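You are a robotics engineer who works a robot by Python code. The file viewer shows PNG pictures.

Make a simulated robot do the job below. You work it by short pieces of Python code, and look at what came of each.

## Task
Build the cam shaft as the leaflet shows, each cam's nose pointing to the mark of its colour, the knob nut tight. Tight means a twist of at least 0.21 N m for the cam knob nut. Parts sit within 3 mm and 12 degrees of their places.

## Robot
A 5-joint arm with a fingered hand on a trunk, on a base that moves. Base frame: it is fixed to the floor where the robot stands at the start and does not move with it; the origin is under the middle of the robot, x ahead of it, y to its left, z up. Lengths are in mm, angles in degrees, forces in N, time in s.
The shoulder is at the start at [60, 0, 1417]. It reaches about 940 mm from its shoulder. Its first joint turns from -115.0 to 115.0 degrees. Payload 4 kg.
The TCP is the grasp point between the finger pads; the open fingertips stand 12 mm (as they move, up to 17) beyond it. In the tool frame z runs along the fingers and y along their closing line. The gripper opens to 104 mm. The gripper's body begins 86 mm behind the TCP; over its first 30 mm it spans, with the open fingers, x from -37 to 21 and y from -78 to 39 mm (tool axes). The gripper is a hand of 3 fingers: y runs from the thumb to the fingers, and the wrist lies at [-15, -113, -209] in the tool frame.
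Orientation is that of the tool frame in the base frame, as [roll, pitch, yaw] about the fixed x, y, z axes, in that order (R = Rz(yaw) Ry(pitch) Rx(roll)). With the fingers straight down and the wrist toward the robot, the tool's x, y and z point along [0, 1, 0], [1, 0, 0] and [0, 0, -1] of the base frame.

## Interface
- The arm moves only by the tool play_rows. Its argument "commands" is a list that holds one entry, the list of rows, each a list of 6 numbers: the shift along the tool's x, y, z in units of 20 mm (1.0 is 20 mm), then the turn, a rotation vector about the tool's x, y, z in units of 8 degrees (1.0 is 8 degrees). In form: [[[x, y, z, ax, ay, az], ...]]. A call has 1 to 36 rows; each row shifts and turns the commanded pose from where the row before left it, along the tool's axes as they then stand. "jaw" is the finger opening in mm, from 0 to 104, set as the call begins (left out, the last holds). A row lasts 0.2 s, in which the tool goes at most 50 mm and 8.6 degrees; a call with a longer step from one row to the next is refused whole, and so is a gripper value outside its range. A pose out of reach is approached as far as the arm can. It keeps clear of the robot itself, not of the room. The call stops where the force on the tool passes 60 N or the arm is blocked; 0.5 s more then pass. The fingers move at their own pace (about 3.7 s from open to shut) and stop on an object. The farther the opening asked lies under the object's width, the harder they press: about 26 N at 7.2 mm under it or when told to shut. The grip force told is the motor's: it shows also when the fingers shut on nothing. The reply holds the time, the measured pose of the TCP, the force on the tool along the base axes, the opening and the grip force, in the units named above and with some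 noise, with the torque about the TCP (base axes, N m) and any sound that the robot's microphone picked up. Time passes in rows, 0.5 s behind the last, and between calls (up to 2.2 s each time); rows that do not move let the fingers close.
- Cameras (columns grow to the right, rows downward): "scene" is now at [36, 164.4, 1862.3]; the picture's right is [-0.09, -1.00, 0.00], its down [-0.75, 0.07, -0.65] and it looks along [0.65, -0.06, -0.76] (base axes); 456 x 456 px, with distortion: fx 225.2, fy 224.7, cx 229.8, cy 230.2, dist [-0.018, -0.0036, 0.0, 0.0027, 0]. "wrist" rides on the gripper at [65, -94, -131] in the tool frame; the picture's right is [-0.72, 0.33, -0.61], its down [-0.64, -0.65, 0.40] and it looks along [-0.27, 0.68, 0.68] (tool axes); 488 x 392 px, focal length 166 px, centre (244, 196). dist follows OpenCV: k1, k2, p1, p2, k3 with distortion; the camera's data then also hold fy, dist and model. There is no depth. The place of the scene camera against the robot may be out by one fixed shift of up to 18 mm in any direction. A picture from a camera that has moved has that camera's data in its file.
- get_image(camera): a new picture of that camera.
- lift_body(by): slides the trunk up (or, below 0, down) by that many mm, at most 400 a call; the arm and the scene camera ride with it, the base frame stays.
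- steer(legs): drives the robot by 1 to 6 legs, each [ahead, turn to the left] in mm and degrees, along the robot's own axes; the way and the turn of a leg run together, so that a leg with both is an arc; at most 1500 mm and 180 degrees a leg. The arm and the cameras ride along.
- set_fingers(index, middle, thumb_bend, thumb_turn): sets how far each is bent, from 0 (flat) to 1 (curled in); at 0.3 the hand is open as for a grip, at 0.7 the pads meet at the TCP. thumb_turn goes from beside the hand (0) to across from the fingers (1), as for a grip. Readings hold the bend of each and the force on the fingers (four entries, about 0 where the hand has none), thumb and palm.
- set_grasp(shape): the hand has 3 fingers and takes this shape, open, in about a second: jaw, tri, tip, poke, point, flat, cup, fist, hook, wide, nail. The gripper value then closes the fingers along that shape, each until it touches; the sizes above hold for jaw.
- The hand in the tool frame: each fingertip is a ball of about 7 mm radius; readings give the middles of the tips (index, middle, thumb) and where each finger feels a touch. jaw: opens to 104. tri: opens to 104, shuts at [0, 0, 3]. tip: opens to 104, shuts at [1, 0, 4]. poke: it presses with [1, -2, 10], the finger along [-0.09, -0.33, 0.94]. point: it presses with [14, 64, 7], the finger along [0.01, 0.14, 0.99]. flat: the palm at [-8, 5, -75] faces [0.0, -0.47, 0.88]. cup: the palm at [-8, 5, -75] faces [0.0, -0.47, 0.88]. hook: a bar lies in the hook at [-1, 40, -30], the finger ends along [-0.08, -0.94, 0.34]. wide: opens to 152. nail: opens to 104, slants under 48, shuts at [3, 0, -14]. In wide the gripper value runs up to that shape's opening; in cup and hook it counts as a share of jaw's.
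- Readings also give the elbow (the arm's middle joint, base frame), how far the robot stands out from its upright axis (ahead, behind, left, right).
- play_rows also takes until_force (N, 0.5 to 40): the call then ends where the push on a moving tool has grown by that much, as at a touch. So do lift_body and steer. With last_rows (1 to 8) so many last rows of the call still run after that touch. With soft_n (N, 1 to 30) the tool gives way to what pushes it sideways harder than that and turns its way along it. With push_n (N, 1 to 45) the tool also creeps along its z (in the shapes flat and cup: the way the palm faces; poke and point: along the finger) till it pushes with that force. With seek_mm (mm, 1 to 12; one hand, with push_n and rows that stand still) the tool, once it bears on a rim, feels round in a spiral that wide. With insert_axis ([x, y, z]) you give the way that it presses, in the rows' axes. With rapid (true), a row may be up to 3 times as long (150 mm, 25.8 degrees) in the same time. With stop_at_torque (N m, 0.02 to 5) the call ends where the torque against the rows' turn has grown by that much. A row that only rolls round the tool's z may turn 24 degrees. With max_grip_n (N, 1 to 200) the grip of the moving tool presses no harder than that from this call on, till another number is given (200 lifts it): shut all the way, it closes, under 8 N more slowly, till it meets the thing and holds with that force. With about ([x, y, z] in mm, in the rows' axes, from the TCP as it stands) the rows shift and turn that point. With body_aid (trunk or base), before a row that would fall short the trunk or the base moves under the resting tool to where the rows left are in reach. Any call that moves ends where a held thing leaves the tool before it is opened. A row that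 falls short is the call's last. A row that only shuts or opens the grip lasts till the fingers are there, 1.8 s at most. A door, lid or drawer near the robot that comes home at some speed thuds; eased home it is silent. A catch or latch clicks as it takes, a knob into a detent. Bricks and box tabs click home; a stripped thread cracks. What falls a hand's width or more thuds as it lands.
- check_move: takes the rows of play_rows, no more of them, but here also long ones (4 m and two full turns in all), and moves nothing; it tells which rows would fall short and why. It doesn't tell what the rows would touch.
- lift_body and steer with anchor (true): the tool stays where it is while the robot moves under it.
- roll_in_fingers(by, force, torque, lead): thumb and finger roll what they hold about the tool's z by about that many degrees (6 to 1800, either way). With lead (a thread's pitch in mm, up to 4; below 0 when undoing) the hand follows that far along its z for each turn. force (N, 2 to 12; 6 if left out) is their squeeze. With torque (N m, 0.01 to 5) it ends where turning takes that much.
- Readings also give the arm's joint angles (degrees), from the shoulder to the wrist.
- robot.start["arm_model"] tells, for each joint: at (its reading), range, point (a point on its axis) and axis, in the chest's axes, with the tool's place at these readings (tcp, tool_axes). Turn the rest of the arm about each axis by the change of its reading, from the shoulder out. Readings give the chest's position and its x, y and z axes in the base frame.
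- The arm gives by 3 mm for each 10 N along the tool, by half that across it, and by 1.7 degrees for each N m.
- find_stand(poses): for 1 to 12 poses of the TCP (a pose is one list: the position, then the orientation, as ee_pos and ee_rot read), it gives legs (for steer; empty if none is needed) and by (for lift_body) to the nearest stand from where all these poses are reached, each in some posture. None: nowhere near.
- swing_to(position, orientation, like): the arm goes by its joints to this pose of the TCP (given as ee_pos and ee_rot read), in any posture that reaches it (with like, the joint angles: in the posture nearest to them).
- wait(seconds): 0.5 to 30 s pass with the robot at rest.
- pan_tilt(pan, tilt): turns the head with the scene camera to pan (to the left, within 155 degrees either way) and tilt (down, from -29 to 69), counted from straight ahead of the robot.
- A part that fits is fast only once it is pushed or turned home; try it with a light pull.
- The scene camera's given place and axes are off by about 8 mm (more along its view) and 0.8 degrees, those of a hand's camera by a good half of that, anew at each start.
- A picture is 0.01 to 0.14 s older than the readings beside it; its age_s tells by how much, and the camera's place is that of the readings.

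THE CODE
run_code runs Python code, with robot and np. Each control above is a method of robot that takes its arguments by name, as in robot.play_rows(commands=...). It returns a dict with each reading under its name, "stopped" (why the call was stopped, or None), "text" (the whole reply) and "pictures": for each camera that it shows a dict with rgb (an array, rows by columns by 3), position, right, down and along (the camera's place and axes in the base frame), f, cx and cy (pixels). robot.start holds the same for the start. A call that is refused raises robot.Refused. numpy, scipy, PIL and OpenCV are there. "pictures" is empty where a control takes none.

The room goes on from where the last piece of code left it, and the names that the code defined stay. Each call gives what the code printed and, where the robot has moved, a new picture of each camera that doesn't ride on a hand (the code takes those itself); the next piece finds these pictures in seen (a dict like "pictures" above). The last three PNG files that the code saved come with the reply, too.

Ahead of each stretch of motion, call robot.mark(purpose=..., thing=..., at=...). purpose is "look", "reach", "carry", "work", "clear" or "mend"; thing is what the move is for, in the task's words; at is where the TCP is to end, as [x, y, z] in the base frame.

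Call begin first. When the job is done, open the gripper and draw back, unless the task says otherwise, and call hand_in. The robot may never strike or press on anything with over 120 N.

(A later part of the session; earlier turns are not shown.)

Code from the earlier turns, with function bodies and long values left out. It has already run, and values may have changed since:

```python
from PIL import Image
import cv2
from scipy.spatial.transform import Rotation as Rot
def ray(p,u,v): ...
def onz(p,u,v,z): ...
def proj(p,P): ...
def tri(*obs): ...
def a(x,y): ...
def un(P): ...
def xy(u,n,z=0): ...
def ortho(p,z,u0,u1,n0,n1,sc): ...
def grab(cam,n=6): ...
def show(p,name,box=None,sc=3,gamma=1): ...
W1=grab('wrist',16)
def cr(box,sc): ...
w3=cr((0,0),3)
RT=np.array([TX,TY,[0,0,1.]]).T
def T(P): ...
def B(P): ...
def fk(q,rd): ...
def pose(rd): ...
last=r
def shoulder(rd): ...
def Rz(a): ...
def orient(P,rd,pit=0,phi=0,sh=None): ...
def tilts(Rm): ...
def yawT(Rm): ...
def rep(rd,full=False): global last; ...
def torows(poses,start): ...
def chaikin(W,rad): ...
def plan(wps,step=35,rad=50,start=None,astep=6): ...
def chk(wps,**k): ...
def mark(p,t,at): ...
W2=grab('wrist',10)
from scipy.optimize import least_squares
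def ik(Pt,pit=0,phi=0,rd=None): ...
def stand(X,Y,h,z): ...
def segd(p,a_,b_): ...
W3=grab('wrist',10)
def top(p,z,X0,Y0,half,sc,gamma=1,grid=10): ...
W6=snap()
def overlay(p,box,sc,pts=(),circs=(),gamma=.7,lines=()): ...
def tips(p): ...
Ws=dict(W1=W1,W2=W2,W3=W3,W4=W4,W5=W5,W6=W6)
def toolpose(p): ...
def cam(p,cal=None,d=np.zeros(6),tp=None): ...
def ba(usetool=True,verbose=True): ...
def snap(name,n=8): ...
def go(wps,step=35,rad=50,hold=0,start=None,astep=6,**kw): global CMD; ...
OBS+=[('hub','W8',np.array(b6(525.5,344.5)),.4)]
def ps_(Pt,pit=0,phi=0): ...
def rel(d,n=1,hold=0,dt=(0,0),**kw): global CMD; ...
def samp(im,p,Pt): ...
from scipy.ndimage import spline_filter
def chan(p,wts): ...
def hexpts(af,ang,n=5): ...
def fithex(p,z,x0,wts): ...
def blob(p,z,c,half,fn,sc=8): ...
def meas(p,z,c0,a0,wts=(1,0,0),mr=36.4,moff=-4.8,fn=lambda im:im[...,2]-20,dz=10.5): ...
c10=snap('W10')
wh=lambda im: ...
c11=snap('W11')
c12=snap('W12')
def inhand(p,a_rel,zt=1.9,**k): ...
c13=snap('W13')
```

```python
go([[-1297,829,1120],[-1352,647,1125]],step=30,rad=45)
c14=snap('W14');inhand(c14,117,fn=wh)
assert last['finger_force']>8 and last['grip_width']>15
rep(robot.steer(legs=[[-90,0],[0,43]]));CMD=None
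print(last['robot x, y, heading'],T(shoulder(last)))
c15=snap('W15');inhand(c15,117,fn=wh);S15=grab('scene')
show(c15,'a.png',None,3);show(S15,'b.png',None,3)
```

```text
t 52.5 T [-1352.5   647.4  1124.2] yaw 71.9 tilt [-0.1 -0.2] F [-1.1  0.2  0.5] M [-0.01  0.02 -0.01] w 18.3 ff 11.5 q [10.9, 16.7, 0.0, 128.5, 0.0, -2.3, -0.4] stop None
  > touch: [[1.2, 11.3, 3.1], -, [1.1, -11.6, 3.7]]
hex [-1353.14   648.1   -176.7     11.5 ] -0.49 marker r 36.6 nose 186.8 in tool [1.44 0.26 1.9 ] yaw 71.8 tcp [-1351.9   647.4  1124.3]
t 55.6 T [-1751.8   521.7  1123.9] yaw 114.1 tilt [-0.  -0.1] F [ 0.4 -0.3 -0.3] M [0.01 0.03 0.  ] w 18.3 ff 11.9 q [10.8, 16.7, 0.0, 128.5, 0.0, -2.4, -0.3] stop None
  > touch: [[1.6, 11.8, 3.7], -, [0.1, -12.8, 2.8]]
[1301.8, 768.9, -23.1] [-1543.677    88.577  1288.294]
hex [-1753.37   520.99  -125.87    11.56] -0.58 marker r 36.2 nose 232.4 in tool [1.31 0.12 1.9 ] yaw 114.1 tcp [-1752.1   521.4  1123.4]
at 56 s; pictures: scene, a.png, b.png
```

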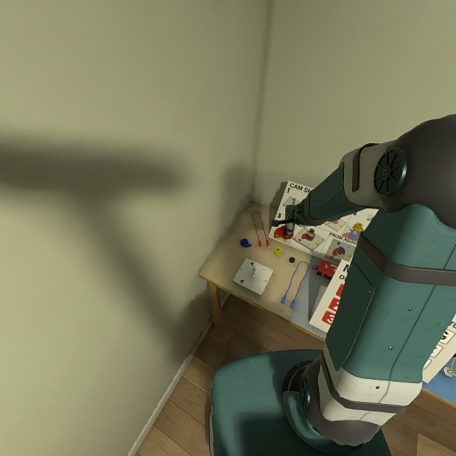

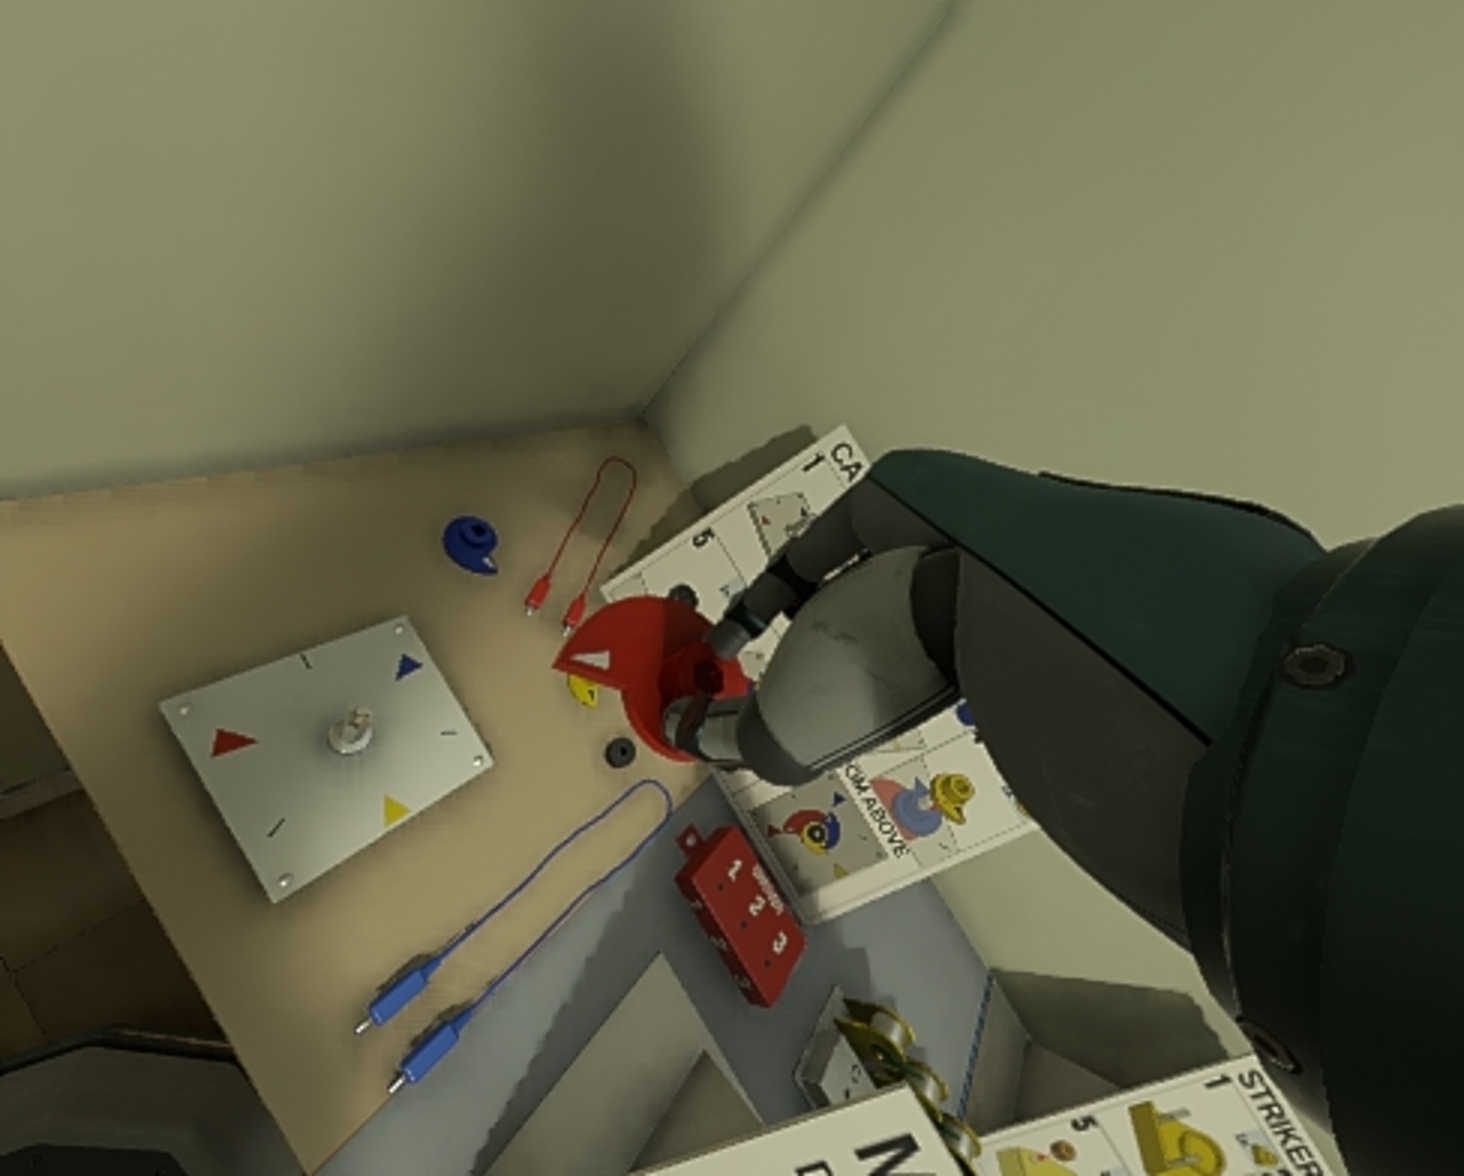

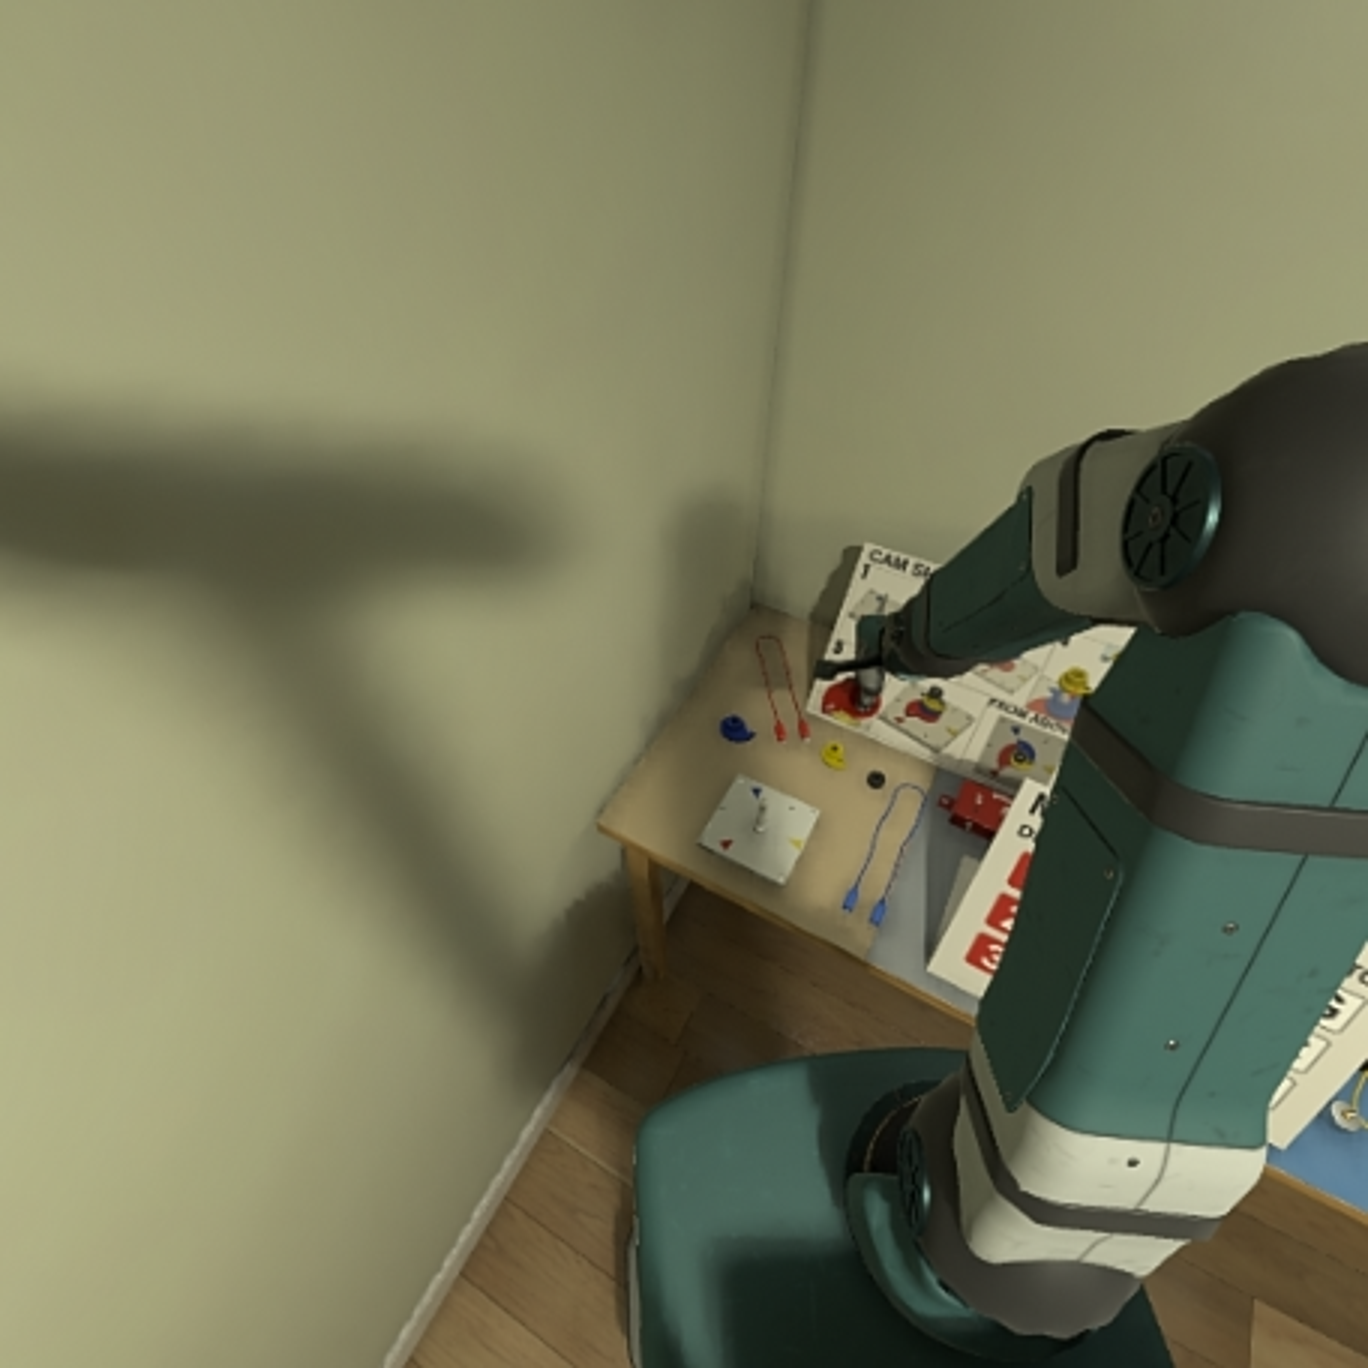

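```python
for p in (c13,c14,c15):print(p['rd']['fingertips'],p['rd'].get('touch'),p['rd']['finger forces'],p['rd']['bend'])
Image.fromarray(np.hstack([overlay(p,(180,190,260,260),7,gamma=.55) for p in(c13,c14,c15)])).save('a.png')
Image.fromarray(top(c15,811,-1830,475,90,6,.8)).save('b.png')
Image.fromarray(np.hstack([overlay(cam(W1),(130,125,170,170),14),overlay(cam(W2),(165,152,205,197),14),overlay(cam(W3),(168,190,208,235),14)])).save('c.png')
```

```text
[[0.4, 14.1, 3.9], [-8.8, -1.9, -58.5], [0.6, -18.2, 3.0]] [[2.0, 10.9, 2.9], None, [-0.1, -13.5, 3.9]] [10.3, 0.1, 0.0, 0.0, 10.2, 0.0] [0.64, 1.0, 0.61, 1.0]
[[0.3, 16.0, 3.7], [-8.8, -1.9, -58.5], [1.1, -18.0, 2.7]] [[1.2, 11.3, 3.1], None, [1.1, -11.6, 3.7]] [10.4, 0.0, 0.0, 0.1, 10.4, 0.0] [0.62, 1.0, 0.62, 1.0]
[[0.6, 15.7, 3.1], [-8.8, -1.9, -58.5], [-0.3, -18.3, 3.3]] [[1.6, 11.8, 3.7], None, [0.1, -12.8, 2.8]] [10.9, 0.0, 0.0, 0.0, 11.0, 0.0] [0.63, 1.0, 0.62, 1.0]
at 56 s; pictures: a.png, b.png, c.png
```

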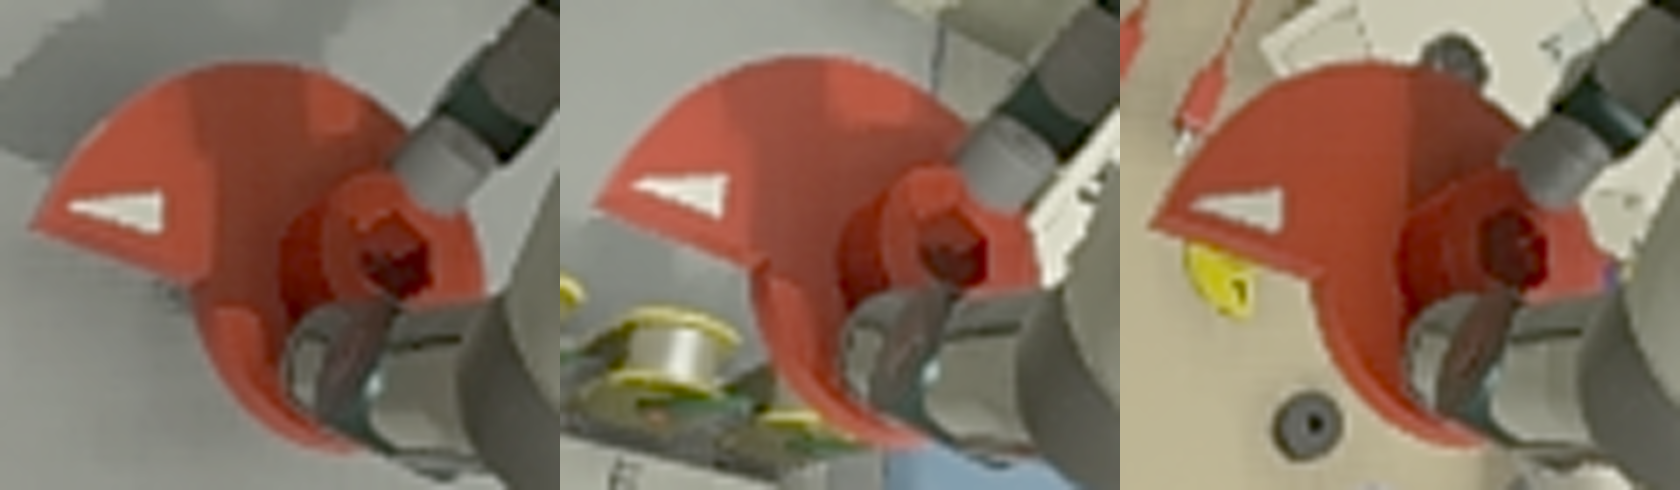

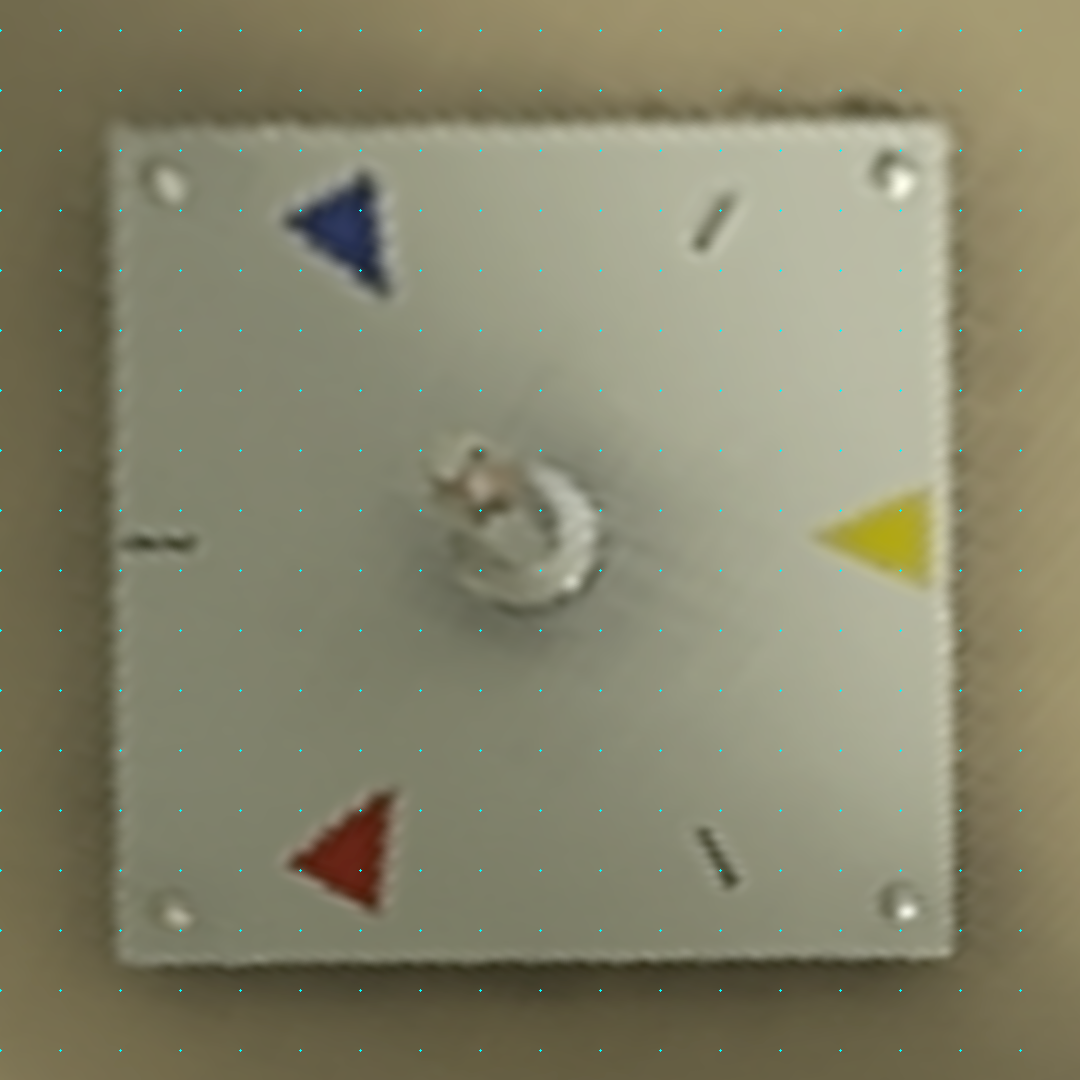

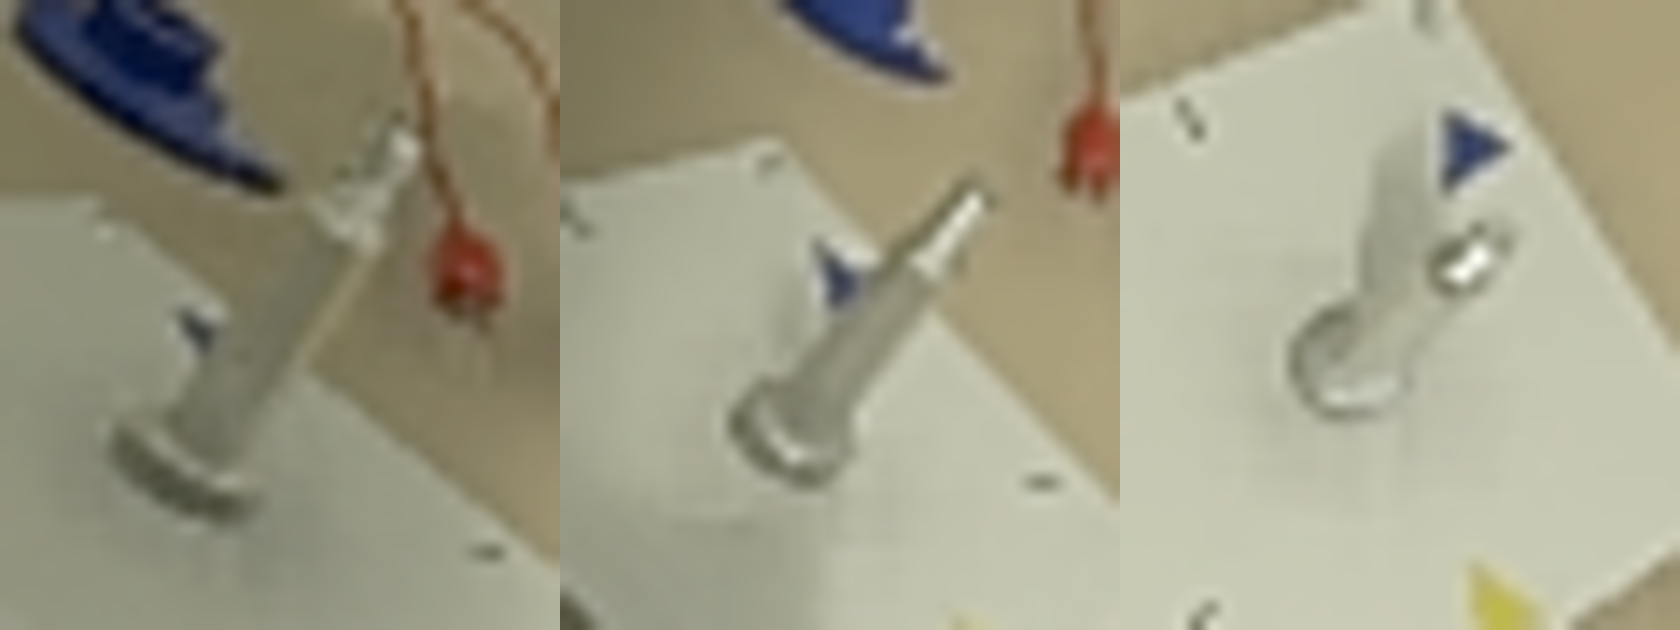

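```python
mark('carry','red cam',[-1831,475,836])
go([[-1831,475.5,1010],[-1831,475.5,925]],step=30,start=c15['tp'])
c16=snap('W16');inhand(c16,117,fn=wh)
Image.fromarray(top(c16,810,-1830,475,90,6,.8)).save('a.png')
show(c16,'b.png',(130,160,300,320),7,.7)
```

```text
t 57.9 T [-1831.9   477.    925.7] yaw 124.8 tilt [ 0.  -0.1] F [-0.3 -0.6 -0.2] M [0.01 0.01 0.04] w 18.7 ff 12.3 q [-0.1, 49.4, 0.0, 122.5, 0.0, -28.9, -0.1] stop None
  > touch: [[1.3, 10.6, 4.0], -, [0.7, -13.8, 2.7]]
hex [-1833.11   476.25   -89.9     11.13] -0.62 marker r 36.1 nose 254.4 in tool [1.68 0.05 1.9 ] yaw 124.8 tcp [-1831.7   477.2   925.5]
at 58 s; pictures: scene, a.png, b.png
```

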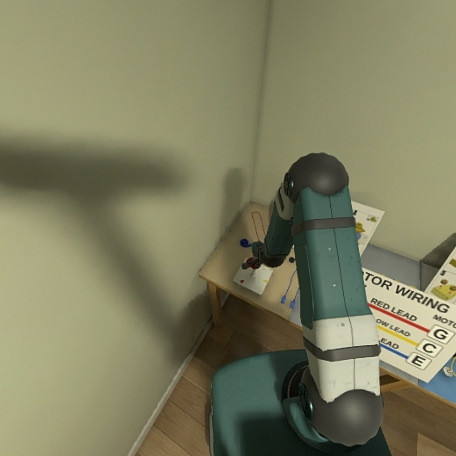

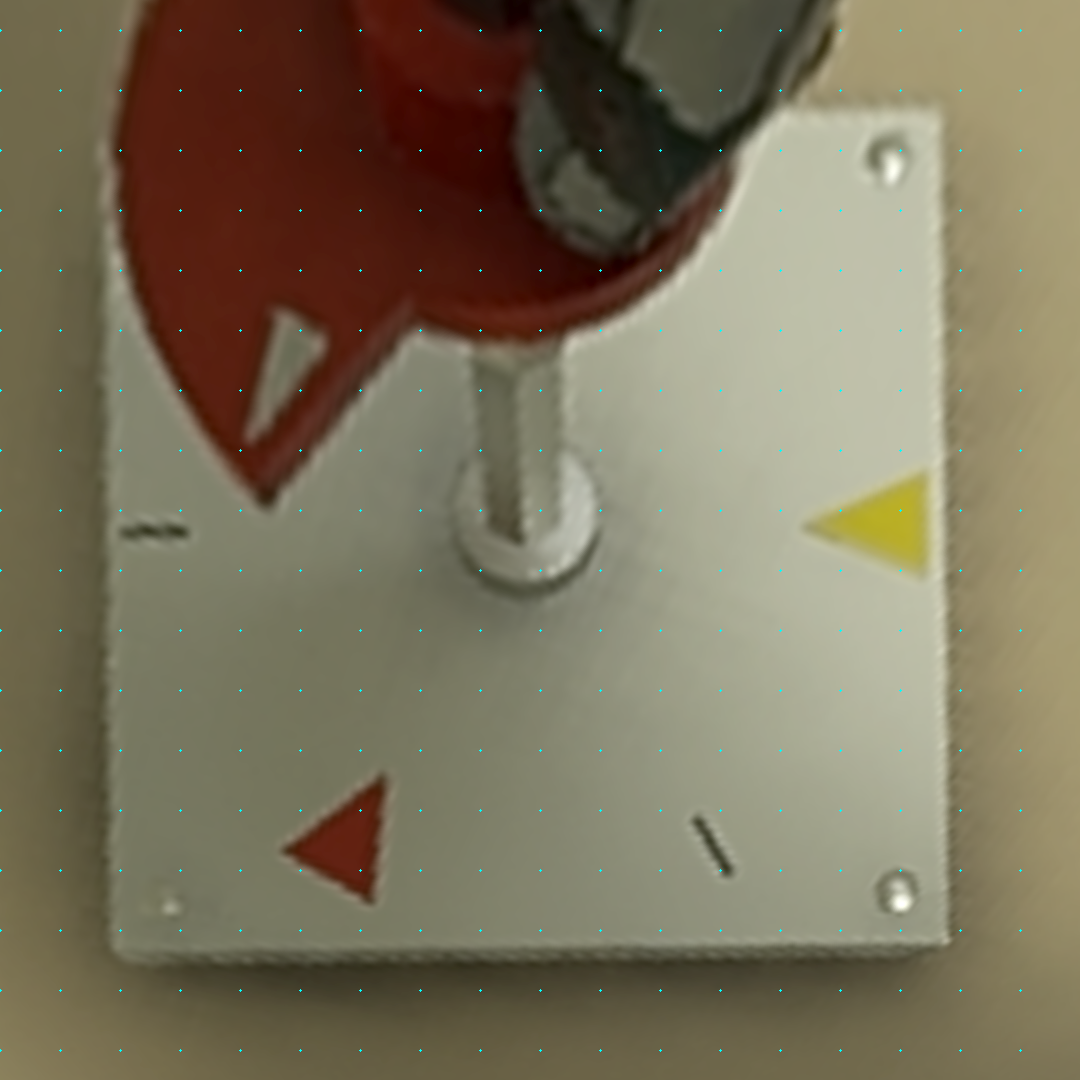

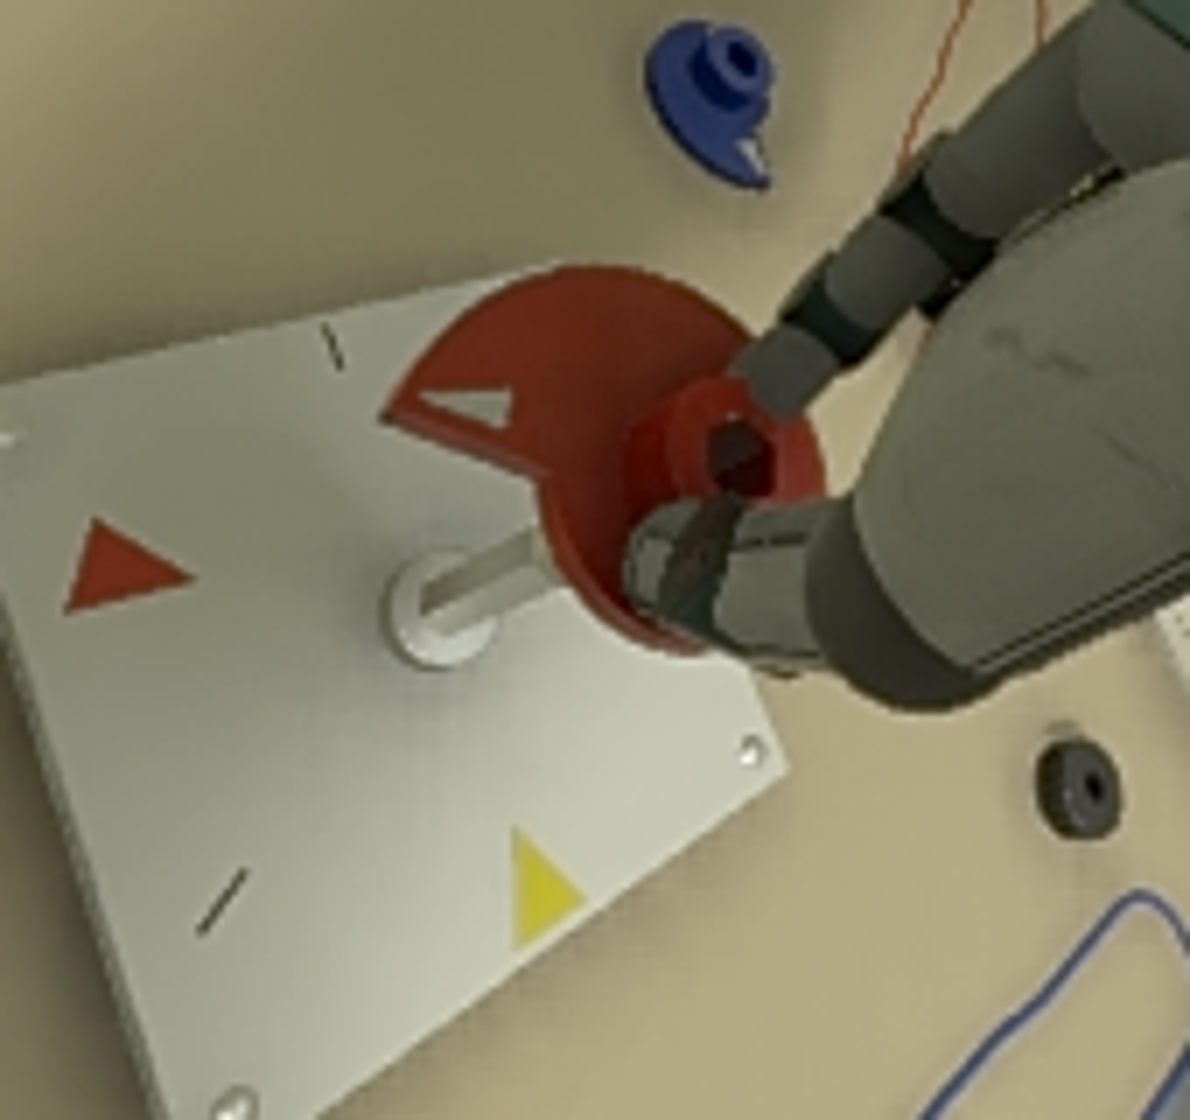

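```python
def plateobs(n,which,c=(-1832,476),z=810,rot=.7):
    p=cam(Ws[n])
    for k in which:
        t=np.radians(rot+60*k);q=np.array(c)+61*np.array([np.cos(t),np.sin(t)])
        if k%2==0: fn=lambda im:np.linalg.norm(im/im.sum(-1,keepdims=True)-np.median((im/im.sum(-1,keepdims=True)).reshape(-1,3),0),axis=-1)*msk;half=17
        else: fn=lambda im:(np.median(im.sum(-1))-im.sum(-1))*msk;half=9
        g=(np.arange(int(2*half*8))+.5)/8-half;xx,yy=np.meshgrid(g+q[0]-c[0],-g+q[1]-c[1]);msk=(abs(xx)<68.2)&(abs(yy)<68.2)
        m=blob(p,z,q,half,fn);print(n,k,m.round(1),(m-c-61*np.array([np.cos(t),np.sin(t)])).round(1))
        OBS.append(('m%d'%k,n,proj(p,B([*m,z])),.35))
plateobs('W15',range(6),c=(-1831.5,474.8));plateobs('W16',(0,3,4,5),c=(-1832.3,477))
b7=cr((130,160),7)
OBS+=[('bhub','W16',np.array(b7(741,57)),.4),('bhub','W15',np.array(w3(477,529.5)),.5),('nuth','W16',np.array(b7(1093,787)),.4),('nuth','W15',np.array(cr((180,190),7)(1315-1120,424)),.4),('C3','W16',np.array(b7(790,770)),.5),('C3','W15',np.array(w3(495,766)),.5)]
CAL,PX,DV=ba()
print(DV['W15'],DV['W16'])
Image.fromarray(np.hstack([top(cam(Ws[n]),807.2,*c_,52,7,.7) for n,c_ in(('W6',(-1294.87,828.2)),('W10',(-1296.96,832.84)))])).save('a.png')
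```

```text
W15 0 [-1771.8   475.5] [-1.3 -0. ]
W15 1 [-1801.3   527.9] [ 0.3 -0.1]
W15 2 [-1862.6   526.9] [ 0.  -0.4]
W15 3 [-1893.7   474.5] [-1.2  0.4]
W15 4 [-1861.7   422.4] [-0.4  0.8]
W15 5 [-1800.3   421.7] [ 0.  -0.6]
W16 0 [-1772.1   477.8] [-0.8  0.1]
W16 3 [-1894.    476.3] [-0.8  0.1]
W16 4 [-1862.3   424.5] [-0.1  0.7]
W16 5 [-1801.1   423.9] [ 0.1 -0.7]
code16:33: RuntimeWarning: invalid value encountered in sqrt
  sd=np.sqrt(np.diag(np.linalg.inv(o.jac.T@o.jac)))
cal [-4.804  0.302  1.159 -0.132  0.13   0.054] sd [1.2   1.304 1.788 0.154 0.177 0.22 ] cost 11.334000632334604 68
C3 [-1762.7   545.8   810.1]
G [-1229.2   653.9   830.8]
bhub [-1954.8   629.7   818.1]
blockL [-1385.4   721.3   801.7]
c1 [-1897.4   404.7   814.5]
c2 [-1759.5   407.2   811.6]
c3 [-1760.7   543.4   813.5]
c4 [-1897.    541.2   816.2]
foot [-1451.6   919.8   796.4]
hub [-1295.1   828.7   816.9]
leafBL [-1856.5   719.2   809. ]
leafBR [-1448.3   724.9   806.8]
leafTL [-1857.1   867.2  1064.8]
m0 [-1772.9   475.7   813.1]
m1 [-1956.6  1080.2 -1270.6]
m2 [ -398.3 -1286.8  7705. ]
m3 [-1893.9   474.9   812.4]
m4 [-1862.1   423.    813.9]
m5 [-1801.6   422.4   813.1]
nose [-1259.2   797.5   805.6]
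nut [-1705.5   641.5   808.4]
nuth [-1708.1   645.    810.8]
red1 [-603.5  695.7  802.5]
red2 [-562.5  695.8  806.1]
strBL [-1158.4   753.3   803.1]
yhole [-1071.    677.2   812.3]
[ 0.342 -0.223 -0.036 -0.024 -0.029 -0.003] [-0.342  0.223  0.036  0.01   0.009 -0.009]
at 58 s; pictures: a.png
```

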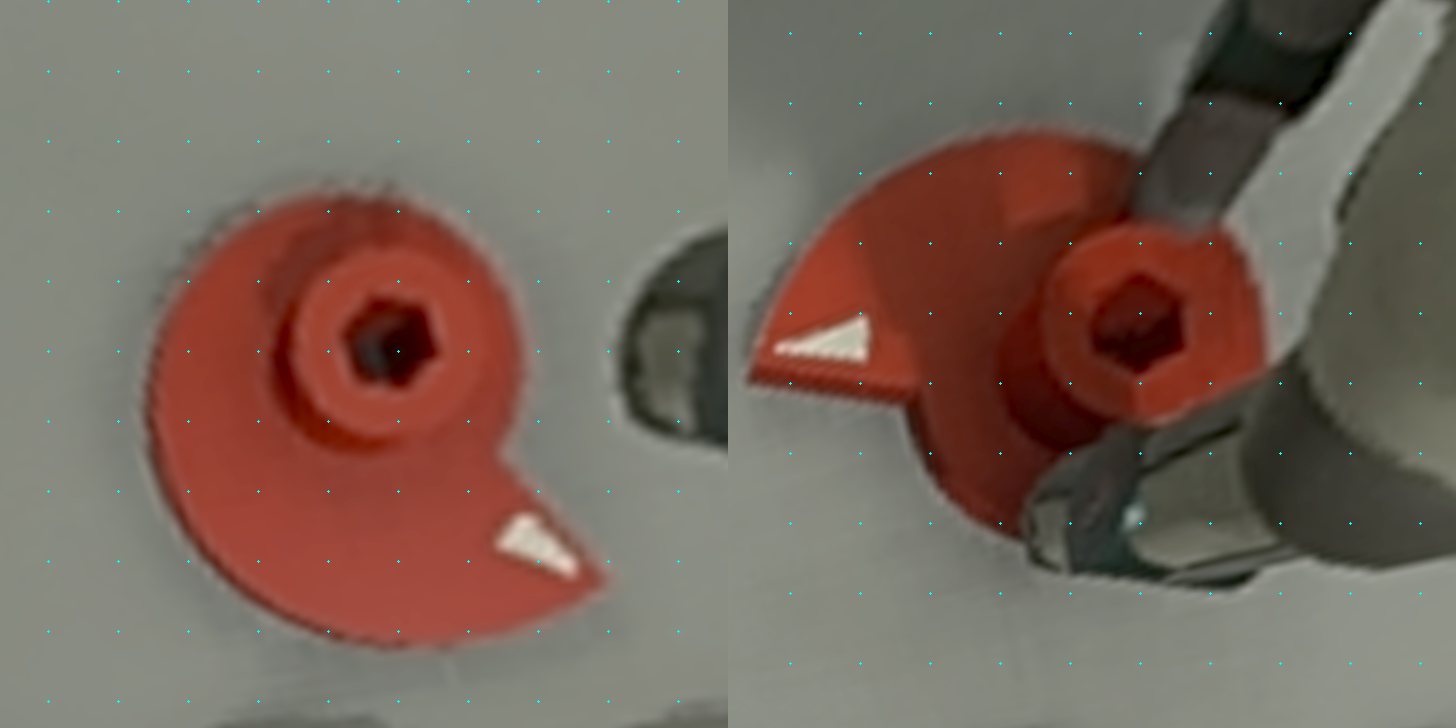

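```python
OBS=[o for o in OBS if o[0] not in('m1','m2')]
SH=np.array([-1832.7,475.2])
def chroma(p,col):
    im=p['rgb'].astype(float);s_=im.sum(-1)+20
    v={'r':(im[...,0]-im[...,1])/s_,'b':(im[...,2]-im[...,0])/s_+.1,'y':(im[...,0]+im[...,1]-2*im[...,2])/s_*.6}[col]
    return spline_filter(v)
def edge(im,p,P,Nn,rng=2.5):
    ss=np.linspace(-rng,rng,51);v=samp(im,p,P[:,None]+ss[None,:,None]*Nn[:,None])
    g=np.clip(-np.gradient(v,ss,axis=1),0,None);g=np.clip(g-.5*g.max(1,keepdims=True),0,None)
    return (g*ss).sum(1)/(g.sum(1)+1e-9),2*g.max(1)
HD=10.5;TH=5.5
def outline(p,h,zt,col,rmax):
    th=np.arange(8,356,6.);im=chroma(p,col);out=[]
    for t in th:
        d=np.array([np.cos(np.radians(t+h[2])),np.sin(np.radians(t+h[2])),0]);rr=[]
        for z in (zt-HD,zt-HD-TH):
            ss=np.arange(14,rmax,.1);v=samp(im,p,np.array([h[0],h[1],z])+ss[:,None]*d);rr.append(ss[np.argmin(np.gradient(v))])
        out.append(min(rr))
    return th,np.array(out)
p=cam(W6);h=fithex(p,816.9,[-1295,828.5,-41],[1,0,0])[0];th_,rr=outline(p,h,816.9,'r',55);print(rr)
POLY={'r':np.polyfit(th_/360,rr,4)};print(np.std(np.polyval(POLY['r'],th_/360)-rr),np.polyval(POLY['r'],[0,1]))
def model(col,mk):
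    th=np.radians(np.arange(6,358,4.));rr=np.polyval(POLY[col],th/2/np.pi)
    P=np.c_[rr*np.cos(th),rr*np.sin(th),0*th];t=np.gradient(P,axis=0);Nn=np.c_[t[:,1],-t[:,0],0*th];Nn/=np.linalg.norm(Nn,axis=1)[:,None]
    Pm=[];Nm=[];mk=np.array(mk,float)
    for i in range(3):
        a_,b_=mk[i],mk[(i+1)%3];t=(b_-a_)/np.linalg.norm(b_-a_);n=np.array([t[1],-t[0]]);n*=np.sign(n@(a_-mk.mean(0)))
        for s_ in np.linspace(.3,.7,5):Pm.append([*(a_+s_*(b_-a_)),-HD]);Nm.append([*n,0])
    return P,Nn,np.array(Pm),np.array(Nm)
mk=[Rz(-179.5)[:2,:2]@np.array([(x-728-364)/7,(364-y)/7]) for x,y in((770,352),(867,315),(868,362))];print(mk)
MK={'r':mk}
def camfit(p,col,x0,occl=None,tiltsd=4,zsd=.7,draw=True,wts=(1,0,0)):
    """x: hub top centre (table), nose angle, tilt about X, tilt about Y"""
    x0=np.array(x0,float);x=x0.copy();P,Nn,Pm,Nm=model(col,MK[col]);Ph,Nh=hexpts(11.8,0,4)
    ic=chroma(p,col);ig=chan(p,(0,1,0))*(1 if col!='y' else -1);ih=-chan(p,wts);o=T(p['position'])
    Pt,Rt=p['tp'];ft=p['rd']['fingertips']
    mask=np.zeros(p['rgb'].shape[:2],np.uint8)
    for tip,base,wd in((ft[0],(285,172),17),(ft[2],(262,248),27)):
        cv2.line(mask,tuple(int(v) for v in proj(p,Pt+Rt@np.array(tip))),base,1,wd)
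    cv2.ellipse(mask,(290,228),(52,36),-45,0,360,1,-1)
    def Rx(x):return Rot.from_rotvec([x[4],x[5],0],degrees=True).as_matrix()@Rz(x[3])
    for it in range(5):
        R_=Rx(x);near=((o-(P@R_.T+x[:3]))*(Nn@R_.T)).sum(1)>0
        Po=P+np.c_[0*near,0*near,-HD-TH*near];L=[]
        for PP,NN,im,thr,rng in((Po,Nn,ic,.05,3),(Pm,Nm,ig,.2,2),(Ph,Nh,ih,.12,1.6)):
            Pw=PP@R_.T+x[:3];Nw=NN@R_.T;e,g=edge(im,p,Pw,Nw,rng if it<3 else 1.6)
            q=proj(p,Pw@RT.T).round().astype(int);ok=(g>thr)&(mask[np.clip(q[:,1],0,391),np.clip(q[:,0],0,487)]==0)
            for i in np.where(ok)[0]:
                tq=proj(p,B(Pw[i]+e[i]*Nw[i]));tt=proj(p,B(Pw[i]+e[i]*Nw[i]+np.cross(R_[:,2],Nw[i])*.2))-tq;nn=np.array([tt[1],-tt[0]])/np.linalg.norm(tt)
                L.append((PP[i],tq,nn))
        A_,Q,Nq=map(np.array,zip(*L))
        def f(x):return np.r_[((proj(p,(A_@Rx(x).T+x[:3])@RT.T)-Q)*Nq).sum(1)/.4,(x[2]-x0[2])/zsd,(x[4:]-x0[4:])/tiltsd]
        so=least_squares(f,x,loss='soft_l1');x=so.x
    bot=x[:3]+Rx(x)@[0,0,-HD-TH]
    print('cam top',x[:3].round(1),'bottom',bot.round(1),'nose %.1f (rel %.1f)'%(x[3]%360,(x[3]-yawT(Rt))%360),'tilt',x[4:].round(1),'n',len(L),'rms %.2f'%(.4*np.std(so.fun)),'tool',(Rt.T@(B(x[:3])-Pt)).round(1),'tcp',T(Pt).round(1))
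    if draw:
        c_=proj(p,B(x[:3]-[0,0,10])).astype(int);camfit.im=overlay(p,(c_[0]-50,c_[1]-42,c_[0]+42,c_[1]+42),8,pts=list((A_@Rx(x).T+x[:3])@RT.T))
    return x
def held(n,col,rel_,zt=2.5,**k):
    p=cam(Ws[n]);P,Rm=p['tp'];return camfit(p,col,[*T(P+Rm@[1,0,zt]),yawT(Rm)+rel_,0,0],**k)
held('W11','r',112);i1=camfit.im
for n in('W13','W14','W15','W16'):held(n,'r',116)
Image.fromarray(np.hstack([i1,camfit.im])).save('a.png')
```

```text
[23.1 23.  23.  22.6 22.8 22.6 22.9 22.9 14.  14.  14.  14.3 14.6 14.2
 22.5 22.7 22.8 22.8 23.1 23.1 23.2 23.3 23.9 24.2 24.4 24.7 25.  14.
 25.6 26.2 26.3 26.8 27.2 27.8 28.3 28.8 29.2 29.8 30.7 30.7 31.5 31.9
 32.7 33.5 34.2 34.8 35.6 36.2 37.  38.  39.  39.9 40.9 41.2 42.3 43.3
 44.2 31.5]
2.940212748974061 [25.061 41.968]
[array([46.013, -1.313]), array([32.203, -6.719]), array([32.001, -0.006])]
cam top [-1301.3   822.8   826.2] bottom [-1303.    822.4   810.3] nose 181.0 (rel 109.1) tilt [-1.3  6. ] n 73 rms 0.88 tool [ 2.3 -9.4 -6.6] tcp [-1296.2   831.    819.6]
cam top [-1302.7   823.2   851.9] bottom [-1303.8   822.1   835.9] nose 185.1 (rel 113.1) tilt [-4.1  4. ] n 68 rms 0.90 tool [ 3.2 -9.7 -7.5] tcp [-1296.6   831.4   844.3]
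cam top [-1357.2   642.3  1128.6] bottom [-1358.    641.1  1112.6] nose 182.6 (rel 110.8) tilt [-4.2  3.1] n 62 rms 0.82 tool [ 3.4 -6.5 -4.3] tcp [-1351.9   647.4  1124.3]
cam top [-1753.3   514.5  1128.2] bottom [-1752.3   512.9  1112.3] nose 229.1 (rel 115.0) tilt [-5.9 -3.5] n 65 rms 0.85 tool [ 3.9 -5.8 -4.7] tcp [-1752.1   521.4  1123.4]
cam top [-1832.2   471.2   929. ] bottom [-1831.2   469.4   913.1] nose 238.3 (rel 113.5) tilt [-6.4 -3.3] n 63 rms 0.73 tool [ 3.8 -4.6 -3.5] tcp [-1831.7   477.2   925.5]
at 58 s; pictures: a.png
```

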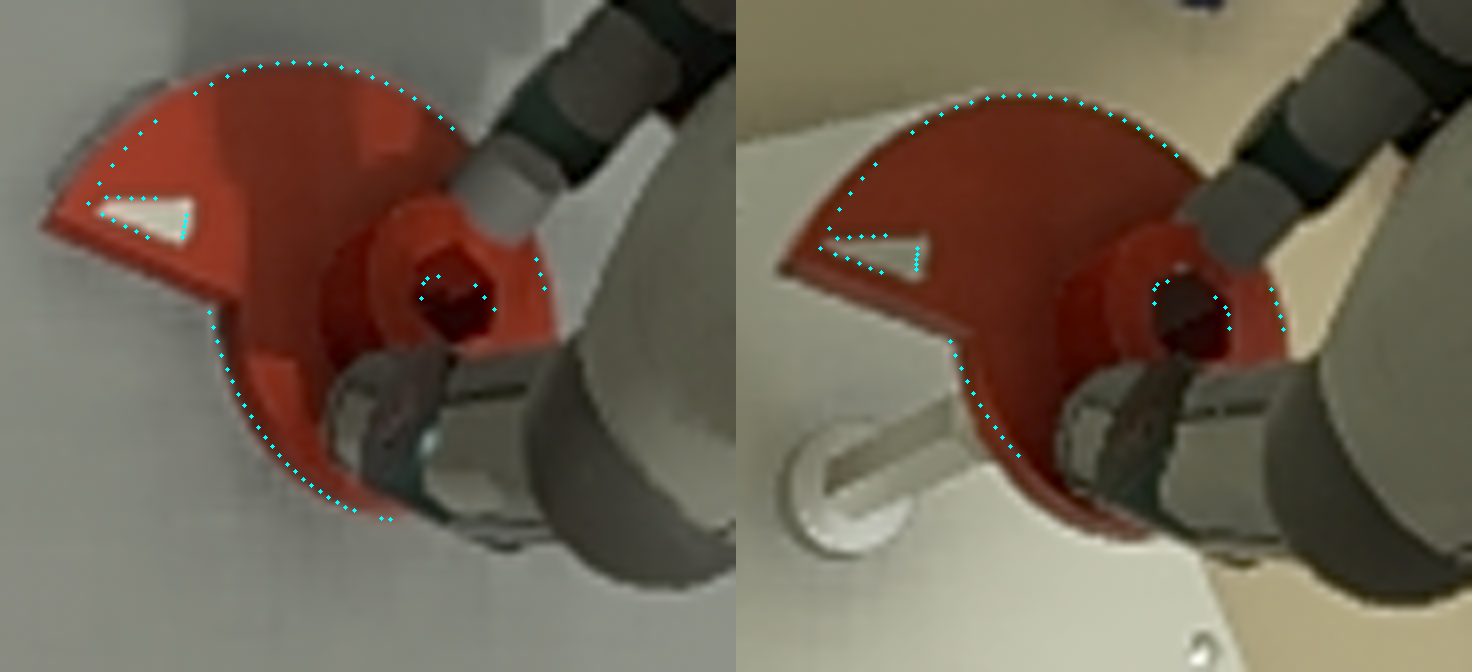

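```python
def spiral(th_,rr,x0):
    o=least_squares(lambda x:x[0]+(x[1]-x[0])*(th_/360)**x[2]-rr,x0,loss='cauchy',f_scale=.4);print(o.x,np.median(abs(o.fun)))
    ok=abs(o.fun)<1.2;return np.polyfit(th_[ok]/360,rr[ok],4)
POLY['r']=spiral(th_,rr,[22,46,2.5]);print(np.polyval(POLY['r'],[0,.5,1]))
held('W10','r',107,zsd=.1)
held('W11','r',112,zsd=.1);i1=camfit.im
for n in('W13','W14','W15','W16'):held(n,'r',116,zsd=.1)
Image.fromarray(np.hstack([i1,camfit.im])).save('a.png')
```

```text
[21.972 47.415  2.665] 0.17525309372303077
[23.4   25.861 46.84 ]
cam top [-1297.    832.8   816.7] bottom [-1297.3   832.2   800.7] nose 178.6 (rel 106.7) tilt [-2.2  1.2] n 81 rms 0.41 tool [2.9 2.7 2.4] tcp [-1295.    829.4   819.1]
cam top [-1297.2   829.    817.1] bottom [-1297.6   829.1   801.1] nose 181.3 (rel 109.4) tilt [0.1 1.3] n 70 rms 0.22 tool [ 0.3 -2.2  2.5] tcp [-1296.2   831.    819.6]
cam top [-1297.7   829.1   841.8] bottom [-1297.8   828.9   825.8] nose 185.4 (rel 113.4) tilt [-0.8  0.6] n 71 rms 0.28 tool [ 0.3 -2.5  2.5] tcp [-1296.6   831.4   844.3]
cam top [-1353.2   645.8  1121.8] bottom [-1353.6   645.3  1105.8] nose 182.2 (rel 110.3) tilt [-1.5  1.3] n 69 rms 0.31 tool [ 0.8 -2.   2.5] tcp [-1351.9   647.4  1124.3]
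cam top [-1752.1   519.6  1121. ] bottom [-1751.7   519.1  1105. ] nose 228.1 (rel 113.9) tilt [-1.9 -1.5] n 70 rms 0.34 tool [ 0.7 -1.7  2.5] tcp [-1752.1   521.4  1123.4]
cam top [-1831.8   475.1   923. ] bottom [-1831.5   474.3   907.1] nose 236.9 (rel 112.1) tilt [-2.8 -1.1] n 71 rms 0.29 tool [ 1.3 -1.6  2.5] tcp [-1831.7   477.2   925.5]
at 58 s; pictures: a.png
```

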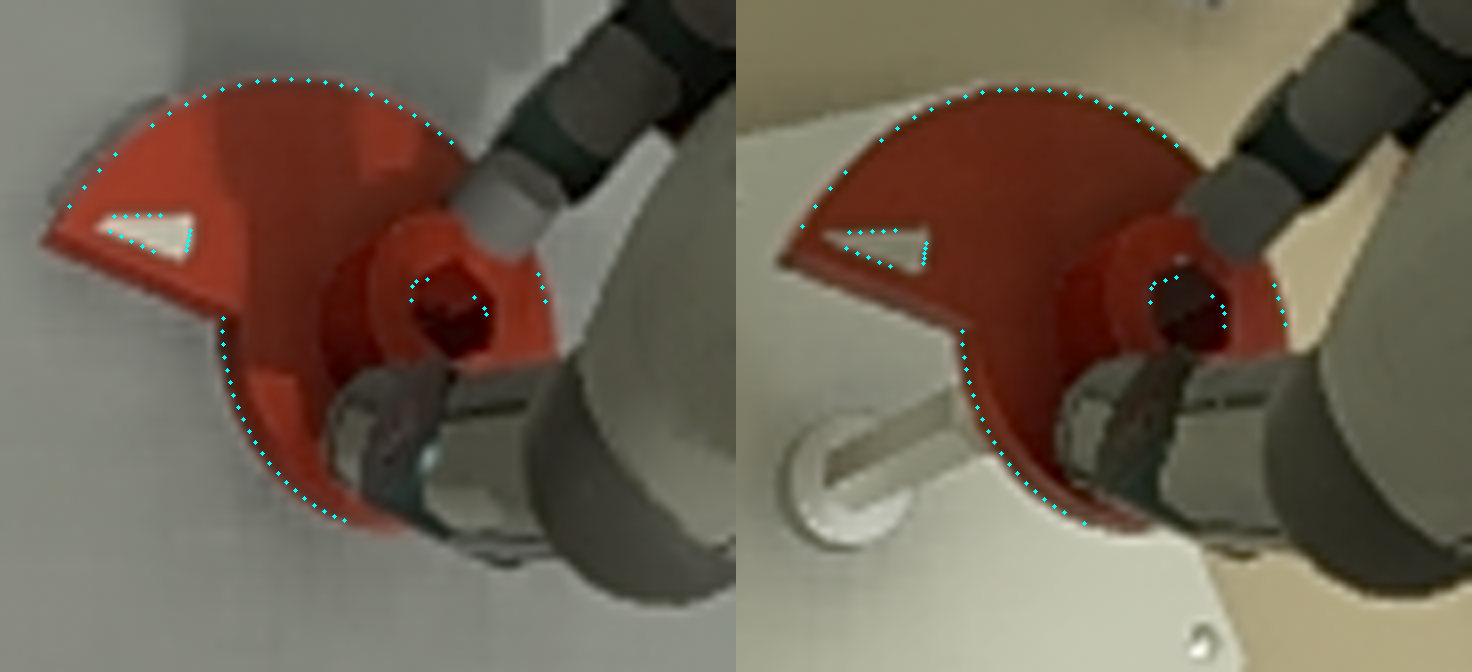

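```python
rel([-.5,.2,-17],n=4,until_force=3)
rel([0,0,-32],n=16,until_force=3)
c17=snap('W17');held('W17','r',113,zsd=.1);print(last['finger forces'])
Image.fromarray(camfit.im).save('a.png')
```

```text
t 59.2 T [-1833.5   476.5   908. ] yaw 124.8 tilt [ 0. -0.] F [-0.9 -0.4  0.4] M [ 0.01  0.   -0.04] w 18.7 ff 12.0 q [-0.2, 52.3, 0.0, 121.1, 0.0, -30.5, 0.0] stop None
  > touch: [[0.5, 11.3, 3.9], -, [0.5, -12.7, 3.2]]
t 62.9 T [-1832.1   475.8   876.8] yaw 124.8 tilt [ 0.  -0.1] F [ 1.  -0.3  0.5] M [-0.01  0.02  0.02] w 18.7 ff 12.1 q [-0.1, 58.0, 0.0, 118.1, 0.0, -33.1, -0.1] stop None
  > touch: [[0.7, 11.6, 4.9], -, [0.0, -13.1, 3.3]]
cam top [-1831.6   474.3   874.1] bottom [-1830.9   474.    858.1] nose 238.3 (rel 113.4) tilt [-1.4 -2.4] n 61 rms 0.32 tool [ 0.8 -1.8  2.5] tcp [-1831.9   476.3   876.6]
[11.1, 0.1, 0.1, 0.1, 11.0, 0.0]
at 63 s; pictures: scene, a.png
```

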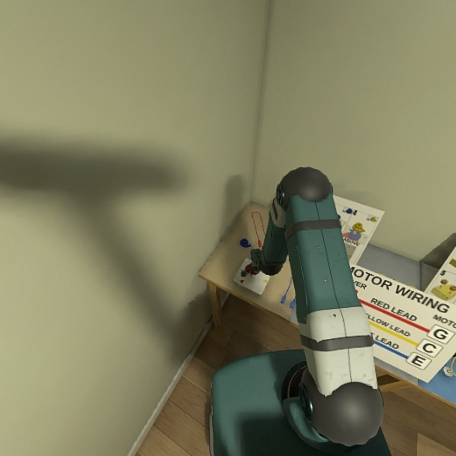

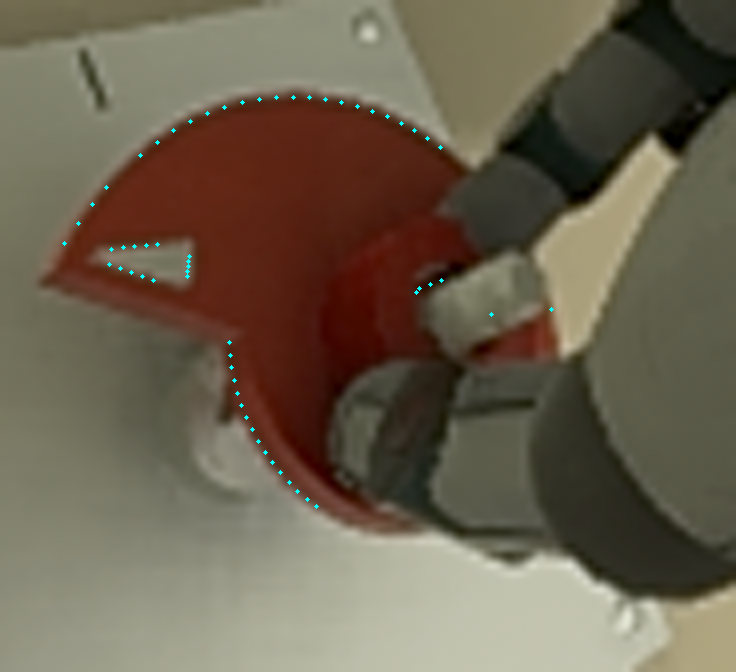

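```python
rel([0,0,-45],n=15,until_force=4)
c18=snap('W18');held('W18','r',114,zsd=.1);print(last['finger forces'],last['fingertips'])
Image.fromarray(camfit.im).save('a.png')
```

```text
t 65.6 T [-1832.6   476.5   849.6] yaw 124.7 tilt [ 0. -0.] F [ 4.   3.  -0.7] M [-0.04  0.13 -0.01] w 18.6 ff 11.7 q [-0.1, 62.5, 0.0, 115.3, 0.0, -34.8, 0.0] stop stopped in row 11: the force on the tool changed by as much as was asked; the commanded pose now lies on the row's line, as far along as the tool got
  > touch: [[1.1, 11.0, 2.5], [-3.6, -1.4, -38.9], [1.0, -13.0, 3.6]]
  > stopped in row 11: the force on the tool changed by as much as was asked; the commanded pose now lies on the row's line, as far along as the tool got
cam top [-1831.4   473.9   847.7] bottom [-1831.2   473.3   831.8] nose 237.1 (rel 112.3) tilt [-2.1 -0.5] n 60 rms 0.24 tool [ 0.9 -2.5  2.5] tcp [-1832.    476.5   850.3]
[11.0, 2.5, 0.0, 0.0, 10.6, 0.0] [[0.6, 14.2, 4.0], [-8.8, -1.9, -58.5], [1.9, -18.1, 3.6]]
at 66 s; pictures: scene, a.png
```

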